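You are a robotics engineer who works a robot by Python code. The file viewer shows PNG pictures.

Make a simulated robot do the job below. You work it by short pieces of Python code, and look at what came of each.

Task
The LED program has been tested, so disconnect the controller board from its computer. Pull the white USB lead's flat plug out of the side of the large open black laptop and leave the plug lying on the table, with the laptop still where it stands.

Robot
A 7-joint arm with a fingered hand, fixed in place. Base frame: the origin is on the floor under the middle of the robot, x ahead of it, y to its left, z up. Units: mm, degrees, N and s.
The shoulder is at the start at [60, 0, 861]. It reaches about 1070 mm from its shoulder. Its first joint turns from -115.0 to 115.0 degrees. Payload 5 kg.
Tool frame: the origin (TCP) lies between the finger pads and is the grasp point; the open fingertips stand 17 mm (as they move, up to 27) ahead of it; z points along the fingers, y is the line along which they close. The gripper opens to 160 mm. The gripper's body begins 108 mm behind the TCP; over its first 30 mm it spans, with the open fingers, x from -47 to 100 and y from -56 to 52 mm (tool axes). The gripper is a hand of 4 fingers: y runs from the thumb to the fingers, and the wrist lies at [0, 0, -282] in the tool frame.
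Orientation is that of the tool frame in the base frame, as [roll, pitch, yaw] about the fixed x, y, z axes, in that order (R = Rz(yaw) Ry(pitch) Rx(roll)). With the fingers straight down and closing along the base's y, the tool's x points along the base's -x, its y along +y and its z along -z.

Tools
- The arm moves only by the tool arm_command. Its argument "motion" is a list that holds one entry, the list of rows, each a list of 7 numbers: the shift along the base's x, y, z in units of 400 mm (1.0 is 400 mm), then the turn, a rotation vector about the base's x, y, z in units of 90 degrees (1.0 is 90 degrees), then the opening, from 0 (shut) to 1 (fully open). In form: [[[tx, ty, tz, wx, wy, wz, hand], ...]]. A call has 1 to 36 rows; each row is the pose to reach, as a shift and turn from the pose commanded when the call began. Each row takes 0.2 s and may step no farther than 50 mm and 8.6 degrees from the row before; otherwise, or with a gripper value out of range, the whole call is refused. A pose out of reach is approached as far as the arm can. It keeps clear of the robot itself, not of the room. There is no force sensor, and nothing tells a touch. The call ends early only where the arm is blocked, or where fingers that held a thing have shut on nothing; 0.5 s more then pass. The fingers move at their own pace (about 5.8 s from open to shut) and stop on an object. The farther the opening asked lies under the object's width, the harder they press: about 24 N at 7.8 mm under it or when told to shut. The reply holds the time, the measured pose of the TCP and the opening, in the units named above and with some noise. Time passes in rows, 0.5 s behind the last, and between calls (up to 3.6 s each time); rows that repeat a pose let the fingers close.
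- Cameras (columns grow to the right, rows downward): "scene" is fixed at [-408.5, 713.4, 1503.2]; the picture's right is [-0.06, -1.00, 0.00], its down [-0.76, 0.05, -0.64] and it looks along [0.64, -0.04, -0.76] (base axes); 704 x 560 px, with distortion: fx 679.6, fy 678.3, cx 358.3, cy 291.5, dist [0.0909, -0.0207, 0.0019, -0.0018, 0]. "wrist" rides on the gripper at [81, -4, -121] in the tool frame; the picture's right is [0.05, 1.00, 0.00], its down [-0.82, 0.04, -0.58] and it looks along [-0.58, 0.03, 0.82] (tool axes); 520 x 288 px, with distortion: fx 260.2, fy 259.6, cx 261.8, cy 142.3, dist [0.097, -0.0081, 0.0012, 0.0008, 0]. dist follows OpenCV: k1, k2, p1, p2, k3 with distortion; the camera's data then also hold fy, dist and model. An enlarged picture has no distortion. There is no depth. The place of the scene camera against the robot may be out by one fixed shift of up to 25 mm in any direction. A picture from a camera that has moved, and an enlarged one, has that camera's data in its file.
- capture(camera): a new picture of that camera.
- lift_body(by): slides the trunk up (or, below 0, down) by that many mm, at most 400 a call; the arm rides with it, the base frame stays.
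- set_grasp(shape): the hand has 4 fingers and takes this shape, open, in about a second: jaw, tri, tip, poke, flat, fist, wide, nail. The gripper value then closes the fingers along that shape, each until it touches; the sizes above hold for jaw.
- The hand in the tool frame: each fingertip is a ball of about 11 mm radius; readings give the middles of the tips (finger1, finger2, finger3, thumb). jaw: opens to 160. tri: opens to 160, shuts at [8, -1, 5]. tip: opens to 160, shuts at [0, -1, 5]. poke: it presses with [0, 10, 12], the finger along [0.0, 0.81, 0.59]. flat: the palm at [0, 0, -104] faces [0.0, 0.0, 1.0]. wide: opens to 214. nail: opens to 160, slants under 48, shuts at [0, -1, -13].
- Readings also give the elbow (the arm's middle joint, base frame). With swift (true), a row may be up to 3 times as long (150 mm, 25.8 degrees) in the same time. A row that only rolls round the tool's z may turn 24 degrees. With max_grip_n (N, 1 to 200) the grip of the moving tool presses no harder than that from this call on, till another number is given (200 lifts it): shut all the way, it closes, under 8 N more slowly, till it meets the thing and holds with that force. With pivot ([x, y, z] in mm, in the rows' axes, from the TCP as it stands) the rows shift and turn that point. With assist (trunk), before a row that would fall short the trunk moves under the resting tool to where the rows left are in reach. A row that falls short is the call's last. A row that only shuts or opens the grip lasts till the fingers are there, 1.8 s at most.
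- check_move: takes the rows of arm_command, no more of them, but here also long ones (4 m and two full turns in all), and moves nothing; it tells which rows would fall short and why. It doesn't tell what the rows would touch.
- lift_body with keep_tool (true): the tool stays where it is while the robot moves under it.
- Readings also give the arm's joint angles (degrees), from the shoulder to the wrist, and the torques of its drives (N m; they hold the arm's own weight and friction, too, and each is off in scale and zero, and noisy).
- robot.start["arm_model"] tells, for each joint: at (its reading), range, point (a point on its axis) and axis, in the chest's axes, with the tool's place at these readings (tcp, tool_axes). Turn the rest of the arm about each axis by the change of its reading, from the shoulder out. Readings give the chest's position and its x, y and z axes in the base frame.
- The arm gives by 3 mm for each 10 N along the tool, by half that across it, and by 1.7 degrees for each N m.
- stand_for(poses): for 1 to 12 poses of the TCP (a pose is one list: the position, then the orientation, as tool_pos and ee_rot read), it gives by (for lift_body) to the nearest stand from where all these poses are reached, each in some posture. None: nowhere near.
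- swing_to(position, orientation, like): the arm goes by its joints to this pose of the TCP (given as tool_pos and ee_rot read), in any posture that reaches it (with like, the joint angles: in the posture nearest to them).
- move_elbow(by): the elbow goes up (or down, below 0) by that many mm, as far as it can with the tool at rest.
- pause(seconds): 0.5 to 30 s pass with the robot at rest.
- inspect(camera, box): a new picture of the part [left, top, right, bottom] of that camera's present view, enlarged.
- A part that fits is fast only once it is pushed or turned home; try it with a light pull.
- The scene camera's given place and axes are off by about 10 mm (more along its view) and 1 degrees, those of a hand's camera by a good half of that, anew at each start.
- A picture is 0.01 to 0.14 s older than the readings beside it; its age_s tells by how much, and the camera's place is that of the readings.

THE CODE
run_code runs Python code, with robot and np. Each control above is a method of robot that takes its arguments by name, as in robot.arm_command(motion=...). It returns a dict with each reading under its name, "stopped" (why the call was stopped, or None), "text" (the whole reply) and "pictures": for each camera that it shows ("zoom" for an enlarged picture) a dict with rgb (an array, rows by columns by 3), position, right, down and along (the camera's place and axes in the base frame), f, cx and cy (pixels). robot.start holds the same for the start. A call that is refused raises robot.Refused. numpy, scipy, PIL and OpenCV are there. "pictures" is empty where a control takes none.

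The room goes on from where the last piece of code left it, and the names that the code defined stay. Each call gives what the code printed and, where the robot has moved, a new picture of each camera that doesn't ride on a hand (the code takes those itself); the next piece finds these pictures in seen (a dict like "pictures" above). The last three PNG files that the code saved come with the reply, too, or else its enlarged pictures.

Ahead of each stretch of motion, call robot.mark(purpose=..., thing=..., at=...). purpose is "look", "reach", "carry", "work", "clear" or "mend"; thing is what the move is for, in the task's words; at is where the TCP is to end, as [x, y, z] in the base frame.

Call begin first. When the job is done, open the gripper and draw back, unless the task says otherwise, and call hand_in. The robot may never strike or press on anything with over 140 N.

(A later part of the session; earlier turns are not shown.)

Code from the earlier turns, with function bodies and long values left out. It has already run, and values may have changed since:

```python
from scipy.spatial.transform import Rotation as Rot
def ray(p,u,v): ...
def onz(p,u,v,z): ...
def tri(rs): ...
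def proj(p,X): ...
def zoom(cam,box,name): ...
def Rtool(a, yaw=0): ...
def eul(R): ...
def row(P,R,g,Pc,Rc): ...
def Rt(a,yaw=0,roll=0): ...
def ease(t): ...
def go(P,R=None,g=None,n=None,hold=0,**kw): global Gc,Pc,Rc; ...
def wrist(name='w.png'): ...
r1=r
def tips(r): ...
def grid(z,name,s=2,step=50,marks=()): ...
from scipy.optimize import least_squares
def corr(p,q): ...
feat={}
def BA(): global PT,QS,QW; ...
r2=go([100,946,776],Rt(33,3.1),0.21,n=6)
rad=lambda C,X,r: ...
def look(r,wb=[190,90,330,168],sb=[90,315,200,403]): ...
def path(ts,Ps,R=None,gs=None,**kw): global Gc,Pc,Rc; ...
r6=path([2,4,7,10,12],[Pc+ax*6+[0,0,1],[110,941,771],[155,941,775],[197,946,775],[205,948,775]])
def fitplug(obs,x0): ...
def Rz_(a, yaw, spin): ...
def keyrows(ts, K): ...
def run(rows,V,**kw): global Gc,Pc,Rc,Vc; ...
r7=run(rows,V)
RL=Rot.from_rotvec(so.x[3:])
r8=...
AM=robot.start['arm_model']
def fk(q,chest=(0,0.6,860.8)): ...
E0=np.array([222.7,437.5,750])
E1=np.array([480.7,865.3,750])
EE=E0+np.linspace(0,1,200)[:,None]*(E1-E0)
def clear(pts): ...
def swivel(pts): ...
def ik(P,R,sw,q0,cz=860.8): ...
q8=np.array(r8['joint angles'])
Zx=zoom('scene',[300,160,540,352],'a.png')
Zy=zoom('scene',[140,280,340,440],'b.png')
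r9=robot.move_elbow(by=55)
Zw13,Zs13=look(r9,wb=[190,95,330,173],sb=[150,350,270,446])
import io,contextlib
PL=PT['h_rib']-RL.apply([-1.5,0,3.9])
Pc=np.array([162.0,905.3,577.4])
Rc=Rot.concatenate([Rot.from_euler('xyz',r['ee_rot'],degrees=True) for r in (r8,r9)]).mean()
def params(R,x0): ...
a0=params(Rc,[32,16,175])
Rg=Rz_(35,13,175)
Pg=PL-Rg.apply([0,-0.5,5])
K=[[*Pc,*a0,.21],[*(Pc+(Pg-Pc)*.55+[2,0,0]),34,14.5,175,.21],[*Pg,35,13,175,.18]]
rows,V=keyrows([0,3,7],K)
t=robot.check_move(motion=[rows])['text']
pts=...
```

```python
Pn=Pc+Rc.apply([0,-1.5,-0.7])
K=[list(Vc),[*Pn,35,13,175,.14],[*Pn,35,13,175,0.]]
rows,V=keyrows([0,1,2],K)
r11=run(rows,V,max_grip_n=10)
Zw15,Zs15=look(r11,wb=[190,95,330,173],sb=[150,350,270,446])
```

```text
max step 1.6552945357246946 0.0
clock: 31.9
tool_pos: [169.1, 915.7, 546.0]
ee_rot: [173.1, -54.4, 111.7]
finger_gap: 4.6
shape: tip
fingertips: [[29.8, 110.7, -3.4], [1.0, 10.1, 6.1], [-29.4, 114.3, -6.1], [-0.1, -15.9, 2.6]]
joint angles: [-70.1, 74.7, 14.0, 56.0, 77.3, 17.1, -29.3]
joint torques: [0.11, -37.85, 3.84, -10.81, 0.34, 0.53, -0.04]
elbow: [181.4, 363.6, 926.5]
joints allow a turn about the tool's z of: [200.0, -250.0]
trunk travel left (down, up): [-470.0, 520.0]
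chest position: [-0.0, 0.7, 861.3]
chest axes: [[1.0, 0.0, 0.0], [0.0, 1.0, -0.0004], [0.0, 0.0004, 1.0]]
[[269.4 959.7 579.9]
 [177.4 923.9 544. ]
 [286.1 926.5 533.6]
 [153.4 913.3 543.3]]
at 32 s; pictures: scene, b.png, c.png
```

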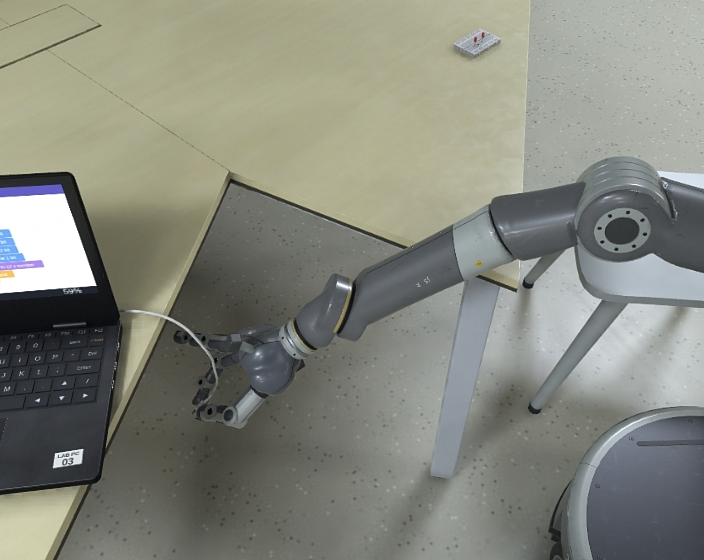

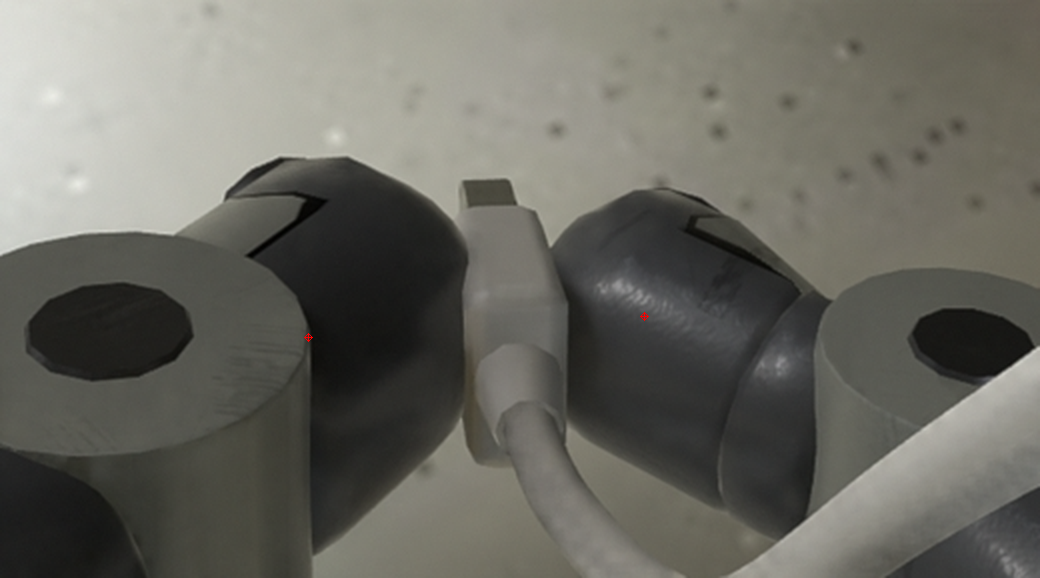

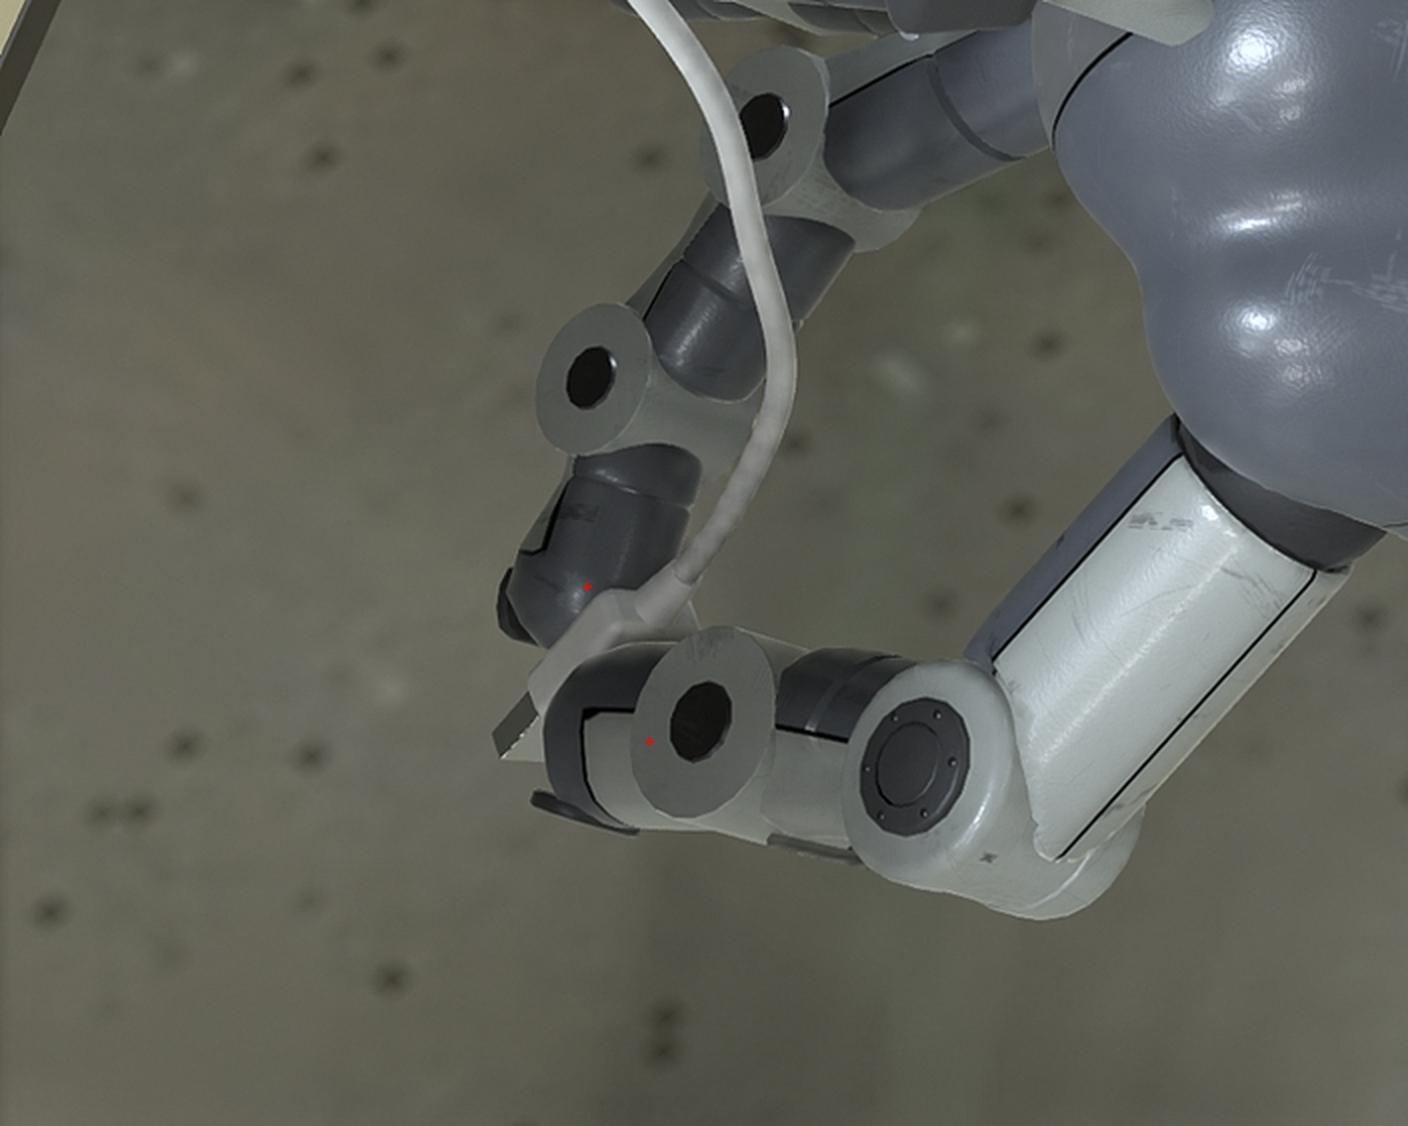

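```python
def tabledist(X):  # distance from the laptop's table slab incl. its beam
    d=(982-0.233*X[0]-X[1])/1.027
    dz=max(X[2]-750,720-X[2],0);a=np.hypot(max(d,0),dz)
    dz=max(X[2]-750,660-X[2],0);b=np.hypot(max(d+20,0),dz)
    return min(a,b)
HP={'f1':[30,124,-14],'f3':[-30,124,-14],'f1c':[30,95,4],'f3c':[-30,95,4],'f2':[0,11,6],'th':[0,-16,3],'thk':[0,-33,-18],'thk2':[0,-56,-50],'plug':[-6,0,27],'cam':[90,-4,-125]}
def audit(V,q0,step=2,sws=(15,50)):
    qs={s:np.array(q0) for s in sws}
    for i,v in list(enumerate(V))[step-1::step]:
        R=Rz_(*v[3:6]);cl=[]
        for s in sws:
            qs[s],pts=ik(v[:3],R,s,qs[s]);cl.append(clear(pts)[0])
        print(i+1,v[:6],'arm',cl,{k:round(tabledist(v[:3]+R.apply(p))) for k,p in HP.items()},'chord',round(np.linalg.norm(v[:3]-[184,938,751])))
K=[list(Vc),[182,880,585,35,5,166,0],[215,858,645,33,-2,133,0],[265,858,725,29,-7,88,0],[310,868,795,26,-10,45,0],[330,910,815,24,-10,24,0]]
rows,V=keyrows([0,4,9,15,21,26],K)
print(robot.check_move(motion=[rows+[row([345,985,772],Rz_(22,-10,22),0,Pc,Rc)]])['text'])
audit(V,r11['joint angles'])
Rf=Rz_(22,-10,22)
print({k:np.array([345,985,772])+Rf.apply(p) for k,p in HP.items()})
RLt=Rc.inv()*RL;print(np.round((Rf*RLt).as_matrix().T,2).tolist())
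```

```text
max step 16.208640470682386 7.505448054930083
every row is in reach
fingertips at the last pose, as now bent (base frame): [[233.0, 1007.0, 786.0], [337.0, 993.0, 773.0], [256.0, 1021.0, 840.0], [360.0, 983.0, 765.0]]
2 [173.9 895.5 564.4  35.    8.7 172. ] arm [104, 63] {'f1': 49, 'f3': 104, 'f1c': 63, 'f3c': 116, 'f2': 112, 'th': 121, 'thk': 129, 'thk2': 147, 'plug': 125, 'cam': 99} chord 192
4 [182. 880. 585.  35.   5. 166.] arm [111, 75] {'f1': 28, 'f3': 82, 'f1c': 40, 'f3c': 95, 'f2': 103, 'th': 115, 'thk': 128, 'thk2': 152, 'plug': 112, 'cam': 116} chord 176
6 [193.3 867.9 607.8  34.5   1.8 155.4] arm [115, 87] {'f1': 29, 'f3': 58, 'f1c': 28, 'f3c': 68, 'f2': 93, 'th': 110, 'thk': 128, 'thk2': 159, 'plug': 99, 'cam': 133} chord 160
8 [207.6 859.3 632.4  33.5  -0.9 140.4] arm [117, 97] {'f1': 12, 'f3': 44, 'f1c': 24, 'f3c': 49, 'f2': 86, 'th': 105, 'thk': 129, 'thk2': 164, 'plug': 86, 'cam': 151} chord 144
10 [222.7 858.  658.   32.4  -3.  125.8] arm [121, 108] {'f1': 19, 'f3': 21, 'f1c': 11, 'f3c': 26, 'f2': 79, 'th': 97, 'thk': 124, 'thk2': 159, 'plug': 71, 'cam': 162} chord 129
12 [239.6 858.  685.1  31.1  -4.8 110.7] arm [125, 120] {'f1': 52, 'f3': 36, 'f1c': 22, 'f3c': 14, 'f2': 63, 'th': 87, 'thk': 112, 'thk2': 148, 'plug': 64, 'cam': 172} chord 118
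14 [256.8 858.  712.2  29.6  -6.3  95.5] arm [133, 131] {'f1': 80, 'f3': 75, 'f1c': 47, 'f3c': 41, 'f2': 52, 'th': 72, 'thk': 98, 'thk2': 137, 'plug': 44, 'cam': 181} chord 115
16 [273.1 858.3 738.   28.4  -7.7  80.5] arm [144, 144] {'f1': 100, 'f3': 107, 'f1c': 66, 'f3c': 73, 'f2': 48, 'th': 63, 'thk': 89, 'thk2': 128, 'plug': 34, 'cam': 188} chord 120
18 [289.5 860.9 764.9  27.4  -9.   64.9] arm [159, 159] {'f1': 113, 'f3': 133, 'f1c': 81, 'f3c': 101, 'f2': 48, 'th': 56, 'thk': 81, 'thk2': 118, 'plug': 27, 'cam': 191} chord 131
20 [304.2 865.3 787.5  26.5  -9.9  50.8] arm [173, 174] {'f1': 116, 'f3': 147, 'f1c': 87, 'f3c': 119, 'f2': 56, 'th': 53, 'thk': 74, 'thk2': 109, 'plug': 34, 'cam': 191} chord 145
22 [315.  872.4 800.8  25.6 -10.   39.9] arm [181, 181] {'f1': 112, 'f3': 150, 'f1c': 86, 'f3c': 125, 'f2': 61, 'th': 54, 'thk': 71, 'thk2': 102, 'plug': 44, 'cam': 186} chord 155
24 [323.7 888.3 810.4  24.7 -10.   30.9] arm [186, 186] {'f1': 103, 'f3': 148, 'f1c': 80, 'f3c': 126, 'f2': 64, 'th': 55, 'thk': 66, 'thk2': 91, 'plug': 54, 'cam': 171} chord 160
26 [330. 910. 815.  24. -10.  24.] arm [189, 189] {'f1': 92, 'f3': 142, 'f1c': 74, 'f3c': 124, 'f2': 67, 'th': 58, 'thk': 62, 'thk2': 80, 'plug': 59, 'cam': 150} chord 162
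{'f1': array([ 219.7, 1001. ,  794.5]), 'f3': array([ 245.4, 1017.6,  846.1]), 'f1c': array([ 248.3, 1008.8,  777.7]), 'f3c': array([ 274.1, 1025.4,  829.3]), 'f2': array([336.2, 993.8, 773.6]), 'th': array([359.7, 983. , 765.3]), 'thk': array([371.4, 958.7, 767.3]), 'thk2': array([386.7, 922.6, 771.3]), 'plug': array([ 351.9, 1011.3,  767. ]), 'cam': array([289.8, 844.7, 740.1])}
[[0.34, 0.92, -0.2], [0.28, 0.11, 0.95], [0.9, -0.38, -0.22]]
at 32 s; pictures: scene
```

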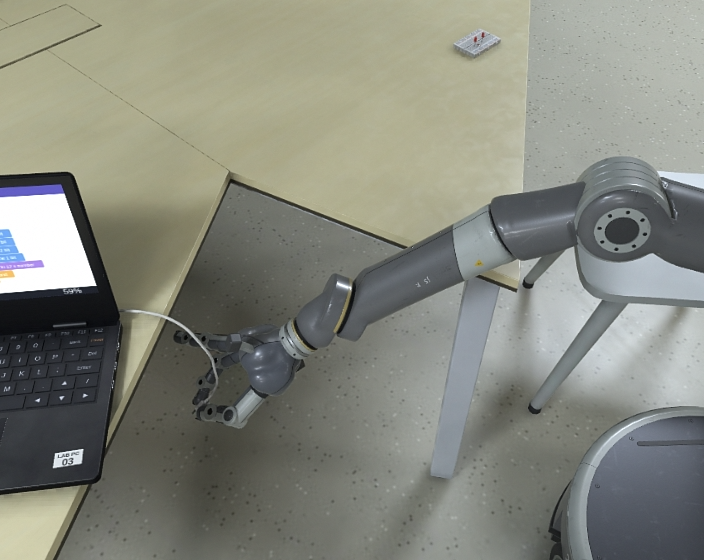

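```python
K=[list(Vc),[188,868,585,35,2,167,0],[232,830,645,32,-6,135,0],[280,838,725,28,-9,90,0],[318,862,795,26,-10,47,0],[332,910,815,24,-10,24,0]]
rows,V=keyrows([0,4,9,15,21,26],K)
t=robot.check_move(motion=[rows])['text'];print(t)
audit(V,r11['joint angles'])
mn=min(tabledist(v[:3]+Rz_(*v[3:6]).apply(p)) for v in V for p in HP.values());print(mn)
if t.startswith('every') and mn>28:
    robot.mark(purpose='mend',thing="the white USB lead's flat plug",at=[345,985,772])
    r12=run(rows,V)
    Zw16,Zs16=look(r12,wb=[0,0,520,288],sb=[80,160,330,360])
```

```text
max step 17.85960886855495 7.590261765807291
every row is in reach
fingertips at the last pose, as now bent (base frame): [[221.0, 934.0, 832.0], [324.0, 918.0, 816.0], [246.0, 950.0, 885.0], [347.0, 907.0, 808.0]]
2 [176.6 889.8 564.4  35.    6.9 172.5] arm [105, 63] {'f1': 52, 'f3': 108, 'f1c': 65, 'f3c': 120, 'f2': 115, 'th': 124, 'thk': 132, 'thk2': 150, 'plug': 127, 'cam': 104} chord 193
4 [188. 868. 585.  35.   2. 167.] arm [111, 75] {'f1': 43, 'f3': 95, 'f1c': 50, 'f3c': 105, 'f2': 110, 'th': 122, 'thk': 135, 'thk2': 159, 'plug': 118, 'cam': 125} chord 180
6 [204.  847.9 607.8  34.2  -1.9 156.9] arm [110, 82] {'f1': 53, 'f3': 84, 'f1c': 51, 'f3c': 89, 'f2': 108, 'th': 123, 'thk': 142, 'thk2': 172, 'plug': 111, 'cam': 148} chord 170
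8 [223.1 832.4 632.4  32.7  -5.  142.3] arm [105, 87] {'f1': 42, 'f3': 72, 'f1c': 45, 'f3c': 80, 'f2': 108, 'th': 125, 'thk': 149, 'thk2': 184, 'plug': 105, 'cam': 171} chord 163
10 [240.4 830.3 658.   31.3  -6.7 127.9] arm [104, 96] {'f1': 42, 'f3': 53, 'f1c': 38, 'f3c': 54, 'f2': 101, 'th': 119, 'thk': 145, 'thk2': 178, 'plug': 94, 'cam': 181} chord 153
12 [257.  832.5 685.1  29.9  -7.9 112.8] arm [109, 107] {'f1': 62, 'f3': 52, 'f1c': 39, 'f3c': 40, 'f2': 82, 'th': 105, 'thk': 130, 'thk2': 167, 'plug': 82, 'cam': 189} chord 144
14 [272.7 836.  712.2  28.5  -8.7  97.5] arm [119, 119] {'f1': 87, 'f3': 80, 'f1c': 56, 'f3c': 50, 'f2': 70, 'th': 88, 'thk': 115, 'thk2': 155, 'plug': 60, 'cam': 195} chord 141
16 [287.2 840.4 738.   27.6  -9.2  82.5] arm [133, 133] {'f1': 105, 'f3': 110, 'f1c': 73, 'f3c': 77, 'f2': 63, 'th': 77, 'thk': 104, 'thk2': 142, 'plug': 48, 'cam': 199} chord 143
18 [301.4 847.2 764.9  26.9  -9.7  67.2] arm [152, 152] {'f1': 118, 'f3': 135, 'f1c': 86, 'f3c': 103, 'f2': 57, 'th': 66, 'thk': 92, 'thk2': 129, 'plug': 38, 'cam': 200} chord 149
20 [313.5 856.5 787.5  26.3 -10.   53. ] arm [169, 169] {'f1': 121, 'f3': 149, 'f1c': 91, 'f3c': 120, 'f2': 60, 'th': 59, 'thk': 81, 'thk2': 115, 'plug': 38, 'cam': 197} chord 157
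22 [321.7 868.7 800.8  25.6 -10.   41.6] arm [179, 179] {'f1': 115, 'f3': 152, 'f1c': 88, 'f3c': 126, 'f2': 62, 'th': 55, 'thk': 73, 'thk2': 104, 'plug': 44, 'cam': 188} chord 162
24 [328.1 887.1 810.4  24.8 -10.   31.9] arm [186, 186] {'f1': 105, 'f3': 149, 'f1c': 82, 'f3c': 127, 'f2': 64, 'th': 55, 'thk': 66, 'thk2': 91, 'plug': 54, 'cam': 172} chord 164
26 [332. 910. 815.  24. -10.  24.] arm [189, 189] {'f1': 92, 'f3': 142, 'f1c': 74, 'f3c': 124, 'f2': 67, 'th': 58, 'thk': 62, 'thk2': 80, 'plug': 59, 'cam': 150} chord 164
35.7057186319919
clock: 37.8
tool_pos: [332.1, 907.9, 814.9]
ee_rot: [137.7, 56.6, -147.7]
finger_gap: 4.4
shape: tip
fingertips: [[30.2, 96.8, 3.7], [1.0, 10.1, 6.1], [-29.4, 93.5, 5.2], [-0.6, -16.4, 4.6]]
joint angles: [-96.0, 61.1, -50.5, 66.2, 110.1, 35.1, -160.5]
joint torques: [-0.42, -34.93, -8.97, -9.1, 1.14, 0.24, 0.12]
elbow: [53.1, 352.4, 1027.2]
joints allow a turn about the tool's z of: [360.0, -50.0]
trunk travel left (down, up): [-470.0, 520.0]
chest position: [0.7, -0.1, 861.2]
chest axes: [[1.0, 0.0, 0.0], [0.0, 1.0, -0.0002], [0.0, 0.0002, 1.0]]
[[234.4 933.8 824. ]
 [323.8 916.4 815.3]
 [265.3 951.6 872. ]
 [347.4 906.9 807.5]]
at 38 s; pictures: scene, b.png, c.png
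```

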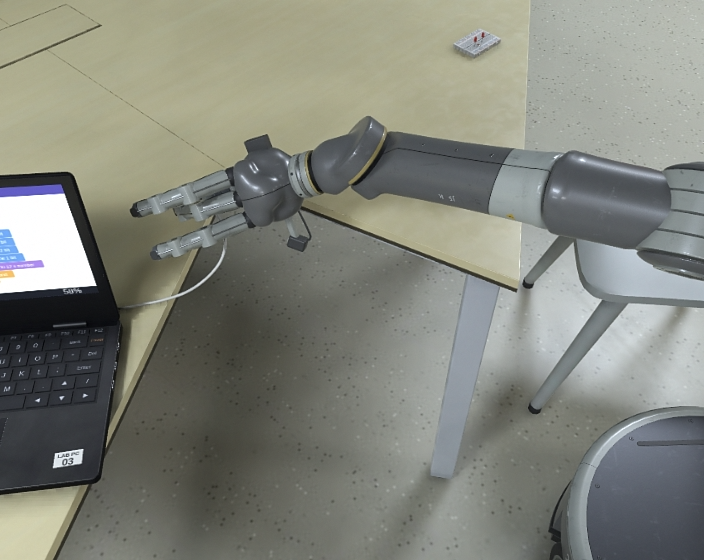

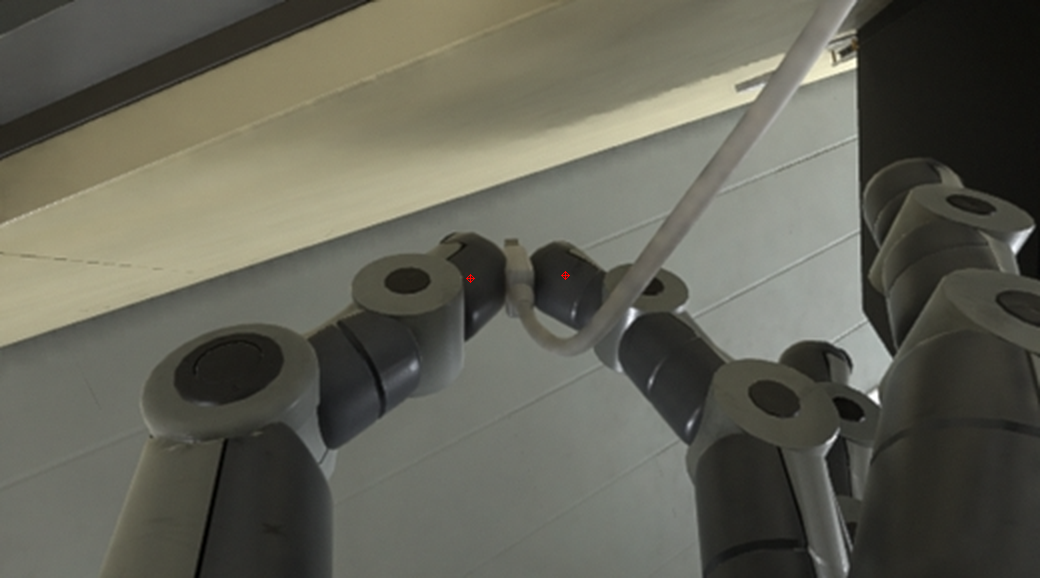

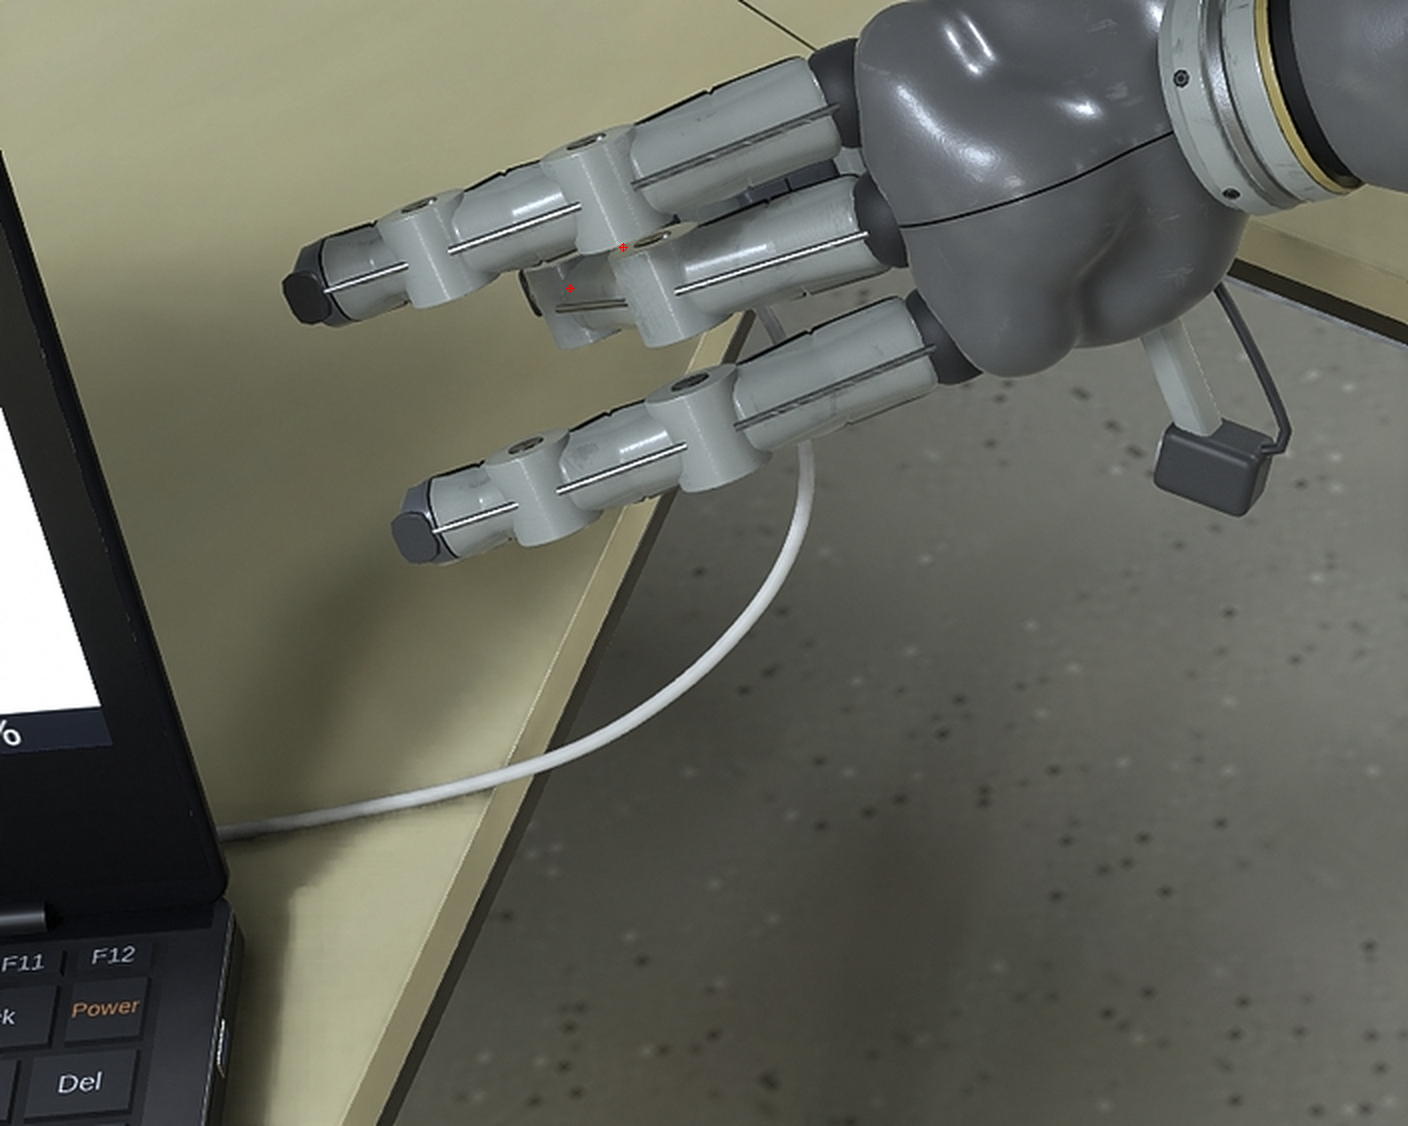

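```python
K=[list(Vc),[340,952,806,25,-10,22,0],[345,979,787,26,-10,20.3,0],[346,982,774,26,-10,20,0]]
rows,V=keyrows([0,3,6,9],K)
t=robot.check_move(motion=[rows])['text'];print(t)
Rf=Rz_(26,-10,20);print({k:np.array([346,982,774])+Rf.apply(p) for k,p in HP.items()})
audit(V,r12['joint angles'],step=3,sws=(-45,0))
if t.startswith('every'):
    robot.mark(purpose='carry',thing="the white USB lead's flat plug",at=[346,982,773])
    r13=run(rows,V)
    W5=wrist('a.png')
    Zw17,Zs17=look(r13,wb=[170,80,350,180],sb=[80,160,330,360])
```

```text
max step 16.201322698077508 0.7886199955903183
every row is in reach
fingertips at the last pose, as now bent (base frame): [[247.0, 1005.0, 777.0], [338.0, 990.0, 775.0], [275.0, 1026.0, 826.0], [361.0, 980.0, 767.0]]
{'f1': array([220. , 997.8, 792.9]), 'f3': array([ 244.5, 1018.5,  843.6]), 'f1c': array([ 248.9, 1004.7,  776.1]), 'f3c': array([ 273.4, 1025.5,  826.8]), 'f2': array([337. , 990.7, 774.8]), 'th': array([360.9, 979.7, 767.8]), 'thk': array([372.9, 955.8, 771.7]), 'thk2': array([388.6, 920.3, 778.7]), 'plug': array([ 352.7, 1008. ,  767.2]), 'cam': array([293.3, 838.9, 751.6])}
3 [340. 952. 806.  25. -10.  22.] arm [190, 190] {'f1': 79, 'f3': 129, 'f1c': 61, 'f3c': 112, 'f2': 57, 'th': 49, 'thk': 52, 'thk2': 58, 'plug': 50, 'cam': 107} chord 166
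6 [345.  979.  787.   26.  -10.   20.3] arm [181, 181] {'f1': 57, 'f3': 107, 'f1c': 40, 'f3c': 90, 'f2': 38, 'th': 31, 'thk': 35, 'thk2': 41, 'plug': 30, 'cam': 77} chord 170
9 [346. 982. 774.  26. -10.  20.] arm [170, 170] {'f1': 43, 'f3': 94, 'f1c': 26, 'f3c': 77, 'f2': 25, 'th': 18, 'thk': 22, 'thk2': 29, 'plug': 17, 'cam': 73} chord 169
clock: 40.0
tool_pos: [346.6, 982.3, 773.9]
ee_rot: [144.9, 57.6, -139.8]
finger_gap: 4.5
shape: tip
fingertips: [[30.2, 96.8, 3.7], [1.0, 10.1, 6.1], [-29.4, 93.5, 5.2], [-0.2, -14.5, 3.4]]
joint angles: [-84.4, 77.7, -53.7, 31.4, 88.1, 31.7, -127.7]
joint torques: [-0.34, -40.2, -5.47, -7.92, 0.87, -0.96, 0.13]
elbow: [129.7, 378.6, 918.9]
joints allow a turn about the tool's z of: [300.0, -40.0]
trunk travel left (down, up): [-470.0, 520.0]
chest position: [0.7, -0.0, 861.2]
chest axes: [[1.0, 0.0, 0.0], [0.0, 1.0, -0.0003], [0.0, 0.0003, 1.0]]
[[ 247.8 1005.3  776.6]
 [ 338.1  990.5  773.5]
 [ 275.4 1026.2  825.3]
 [ 360.2  980.9  768.1]]
at 40 s; pictures: scene, a.png, b.png, c.png
```

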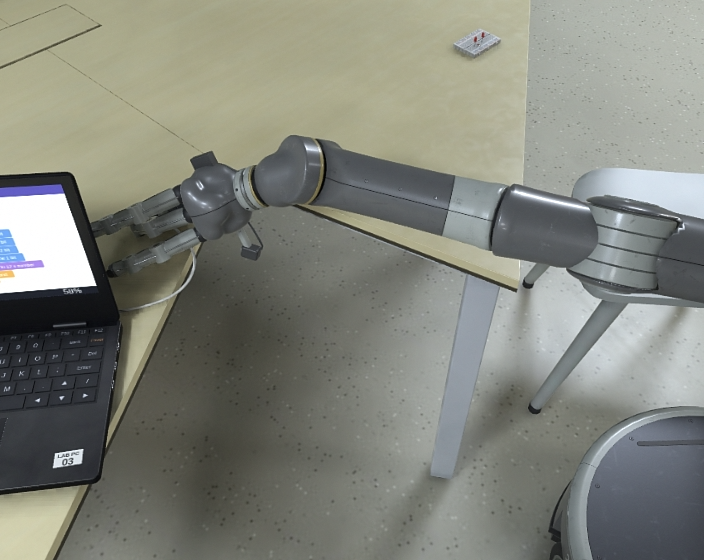

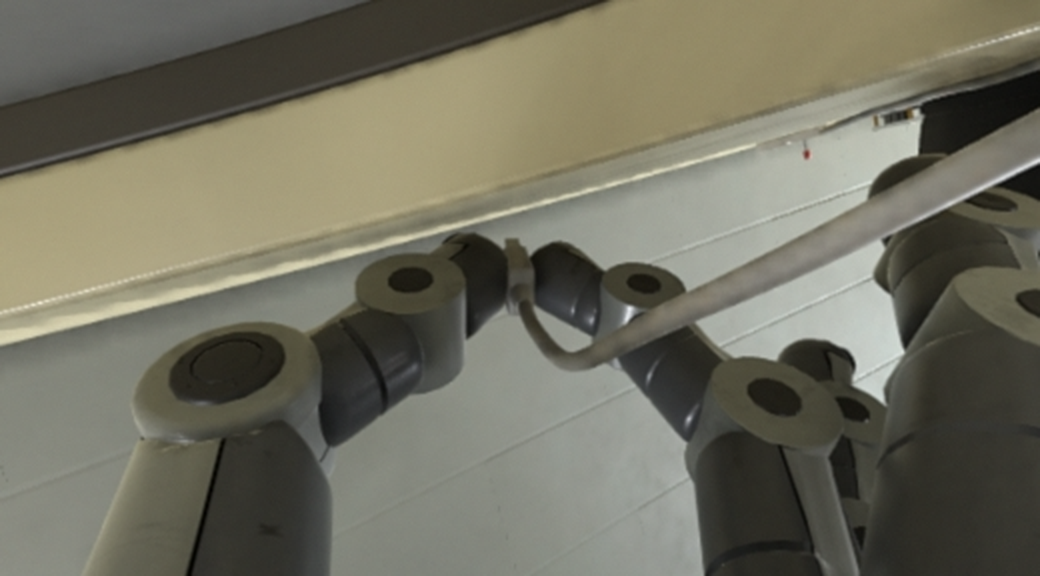

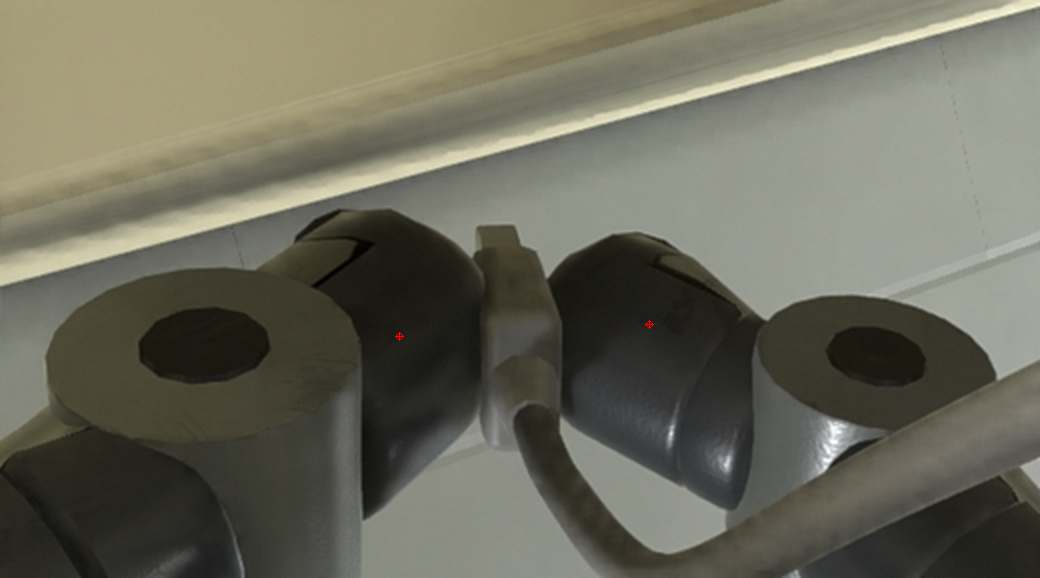

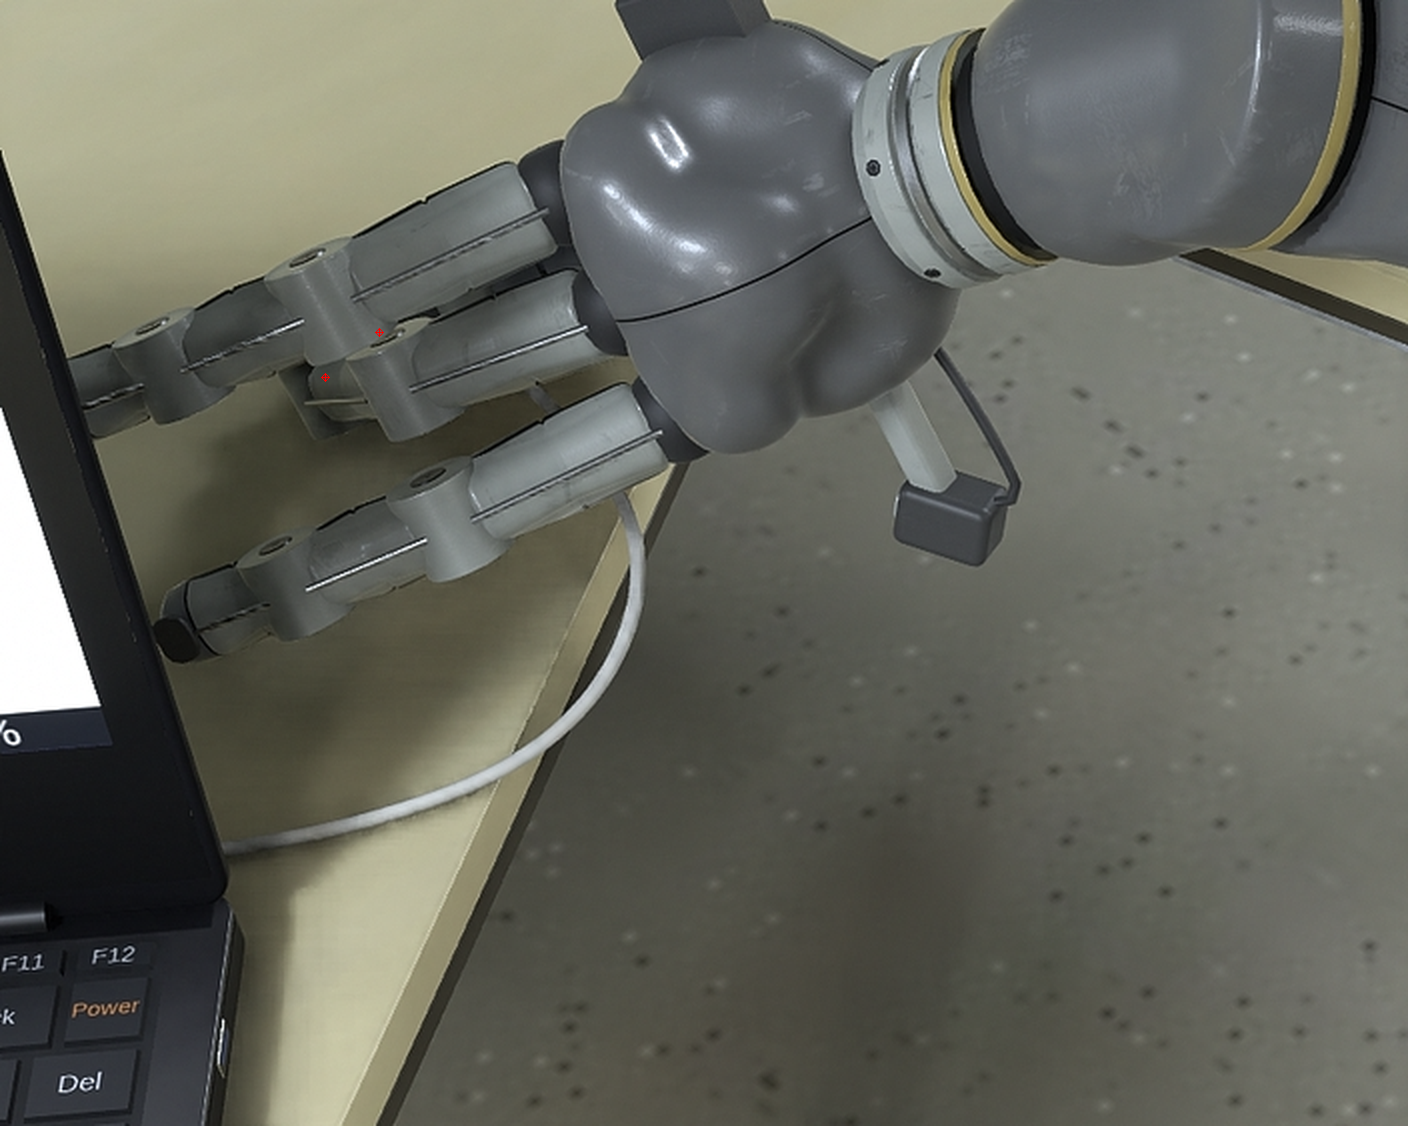

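```python
robot.mark(purpose='clear',thing="the white USB lead's flat plug",at=[346,982,774])
K=[list(Vc),[346,982,771,26,-10,19,0],[346,982,771,26,-10,19,.09],[346,982,772,26,-10,19,.14],[346,982,774,26,-10,19,.2]]
rows,V=keyrows([0,2,3,5,7],K)
r14=run(rows,V)
W6=wrist('a.png')
Zw18,Zs18=look(r14,wb=[170,80,350,180],sb=[80,160,330,360])
```

```text
max step 2.125 0.708333333333312
clock: 42.9
tool_pos: [347.1, 982.8, 774.7]
ee_rot: [146.0, 58.4, -138.3]
finger_gap: 36.5
shape: tip
fingertips: [[30.2, 123.8, -15.0], [-0.7, 26.9, 6.1], [-30.4, 124.3, -15.0], [0.2, -33.3, 3.9]]
joint angles: [-84.4, 77.6, -53.3, 31.6, 88.2, 31.6, -129.1]
joint torques: [1.23, -36.61, -5.37, -7.13, 0.53, -0.55, 0.23]
elbow: [129.6, 378.7, 919.3]
joints allow a turn about the tool's z of: [300.0, -40.0]
trunk travel left (down, up): [-470.0, 520.0]
chest position: [0.7, -0.2, 861.2]
chest axes: [[1.0, 0.0, 0.0001], [0.0, 1.0, -0.0001], [-0.0001, 0.0001, 1.0]]
[[ 220.7  996.4  791.8]
 [ 323.9  996.6  780.5]
 [ 243.9 1017.6  843.5]
 [ 377.8  976.1  763.1]]
at 43 s; pictures: scene, a.png, b.png, c.png
```

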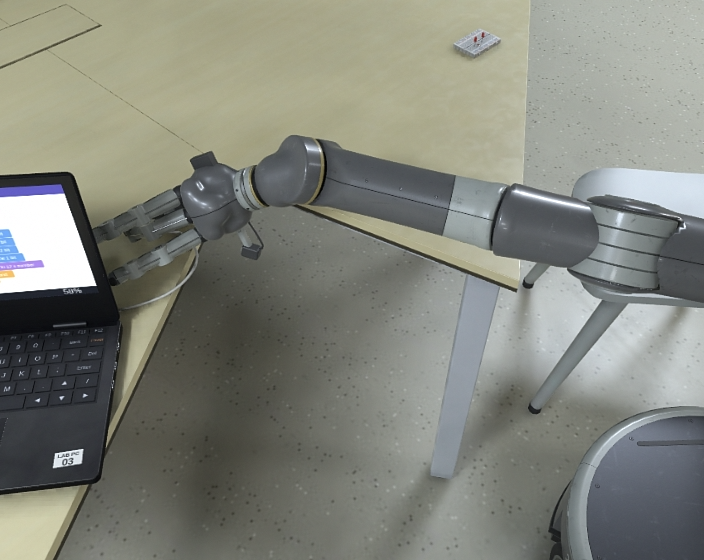

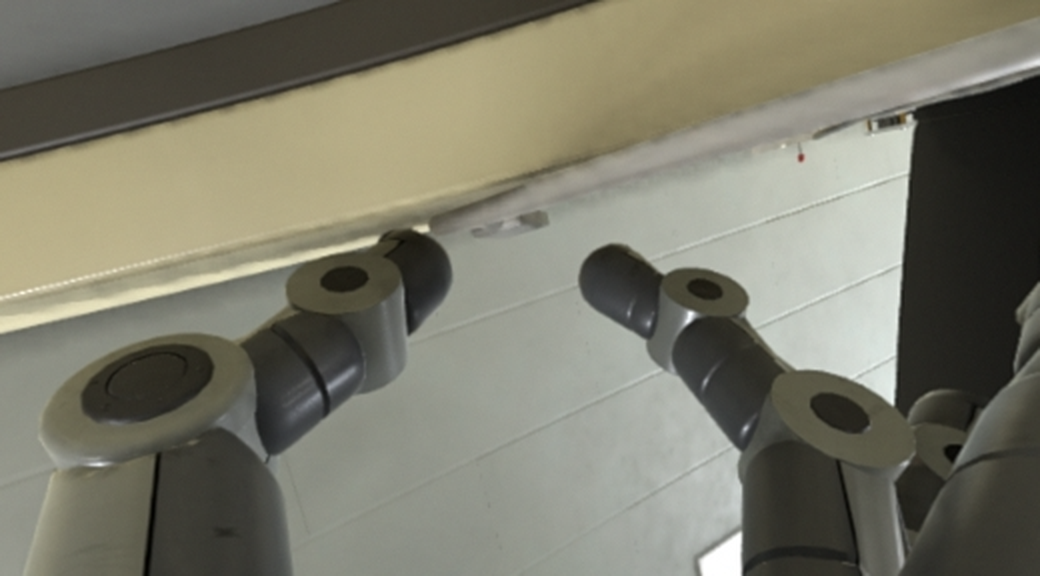

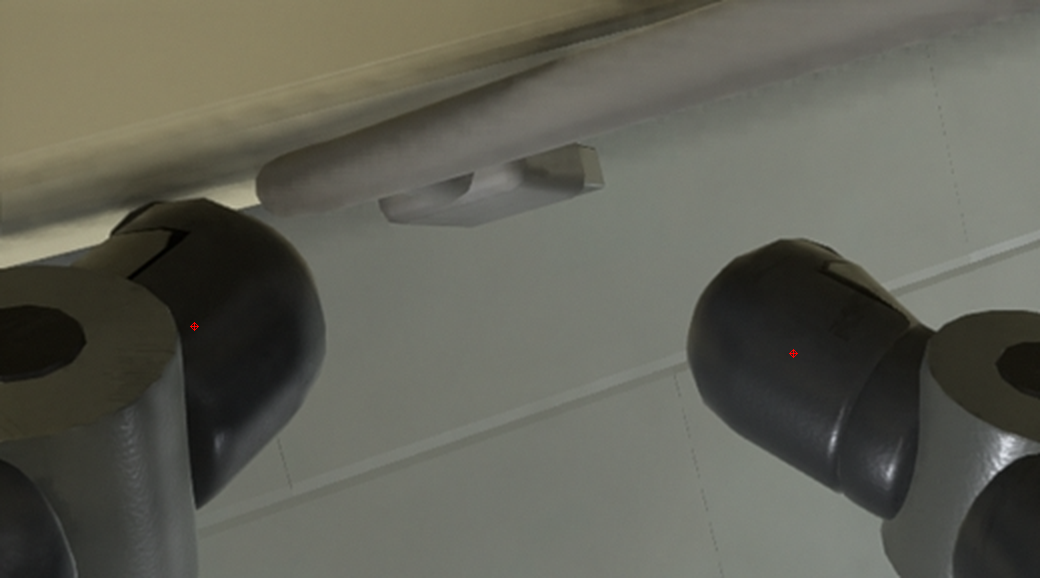

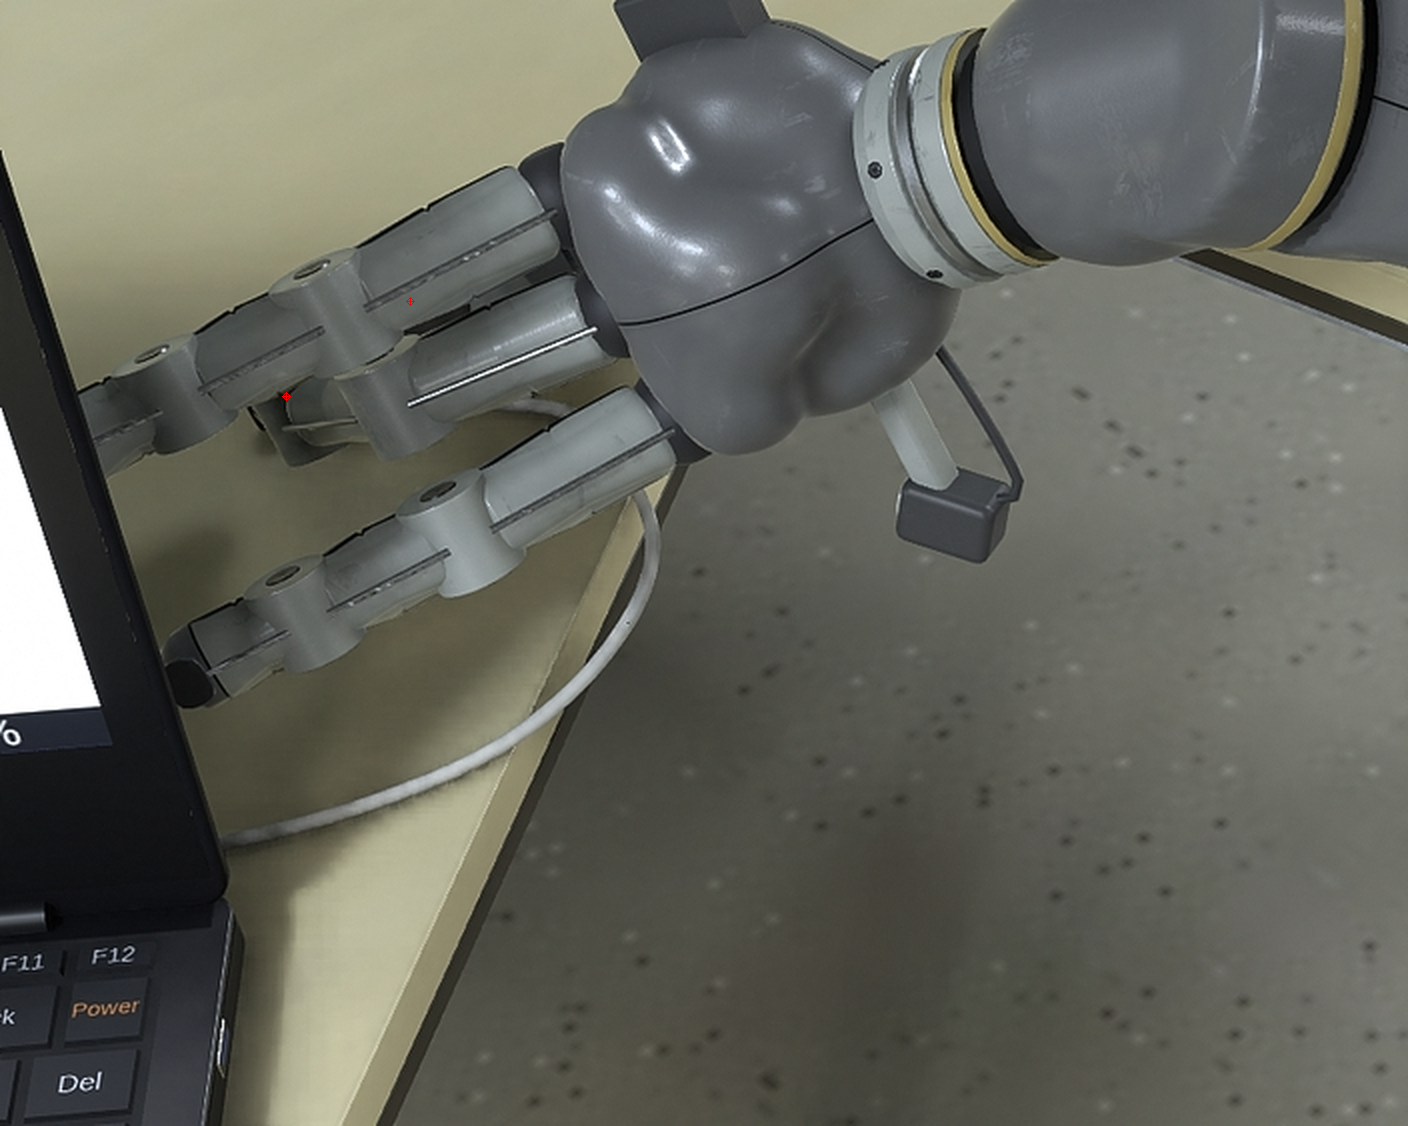

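```python
K=[list(Vc),[348,966,797,26,-10,19,.22],[346,925,835,28,-9,19,.32],[335,825,885,34,-5,19,.55]]
rows,V=keyrows([0,3,6,12],K)
t=robot.check_move(motion=[rows])['text'];print(t)
audit(V,r14['joint angles'],step=3,sws=(-50,0))
if t.startswith('every'):
    robot.mark(purpose='clear',thing="the white USB lead's flat plug",at=[335,825,885])
    r15=run(rows,V)
    W7=wrist('a.png')
    Zs19=zoom('scene',[70,180,250,324],'b.png');grid(Zs19,'b.png')
    Zw19=zoom('wrist',[220,0,480,144],'c.png');grid(Zw19,'c.png')
```

```text
max step 20.261700301480236 1.460294616306615
every row is in reach
fingertips at the last pose, as now bent (base frame): [[208.0, 830.0, 903.0], [311.0, 837.0, 889.0], [230.0, 860.0, 950.0], [366.0, 819.0, 874.0]]
3 [348. 966. 797.  26. -10.  19.] arm [186, 186] {'f1': 64, 'f3': 115, 'f1c': 48, 'f3c': 99, 'f2': 48, 'th': 41, 'thk': 45, 'thk2': 53, 'plug': 40, 'cam': 91} chord 173
6 [346. 925. 835.  28.  -9.  19.] arm [223, 223] {'f1': 102, 'f3': 152, 'f1c': 85, 'f3c': 135, 'f2': 85, 'th': 79, 'thk': 84, 'thk2': 96, 'plug': 77, 'cam': 146} chord 183
9 [341.8 877.9 863.6  30.7  -7.3  19. ] arm [259, 259] {'f1': 138, 'f3': 180, 'f1c': 117, 'f3c': 163, 'f2': 115, 'th': 110, 'thk': 121, 'thk2': 142, 'plug': 105, 'cam': 205} chord 203
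12 [335. 825. 885.  34.  -5.  19.] arm [292, 292] {'f1': 182, 'f3': 210, 'f1c': 160, 'f3c': 189, 'f2': 152, 'th': 149, 'thk': 165, 'thk2': 191, 'plug': 135, 'cam': 267} chord 231
clock: 45.8
tool_pos: [335.3, 825.4, 885.7]
ee_rot: [154.4, 52.0, -126.5]
finger_gap: 88.3
shape: tip
fingertips: [[30.1, 124.5, -14.4], [-0.1, 54.4, 6.3], [-30.4, 124.3, -15.0], [0.0, -56.5, 4.8]]
joint angles: [-98.2, 48.0, -55.2, 74.6, 80.1, 49.4, -155.7]
joint torques: [0.54, -30.19, -8.66, -10.24, 1.22, 0.0, 0.16]
elbow: [49.6, 304.4, 1098.0]
joints allow a turn about the tool's z of: [320.0, -20.0]
trunk travel left (down, up): [-470.0, 520.0]
chest position: [0.7, 0.1, 860.7]
chest axes: [[1.0, 0.0, 0.0], [0.0, 1.0, -0.0004], [0.0, 0.0004, 1.0]]
at 46 s; pictures: scene, a.png, b.png, c.png
```

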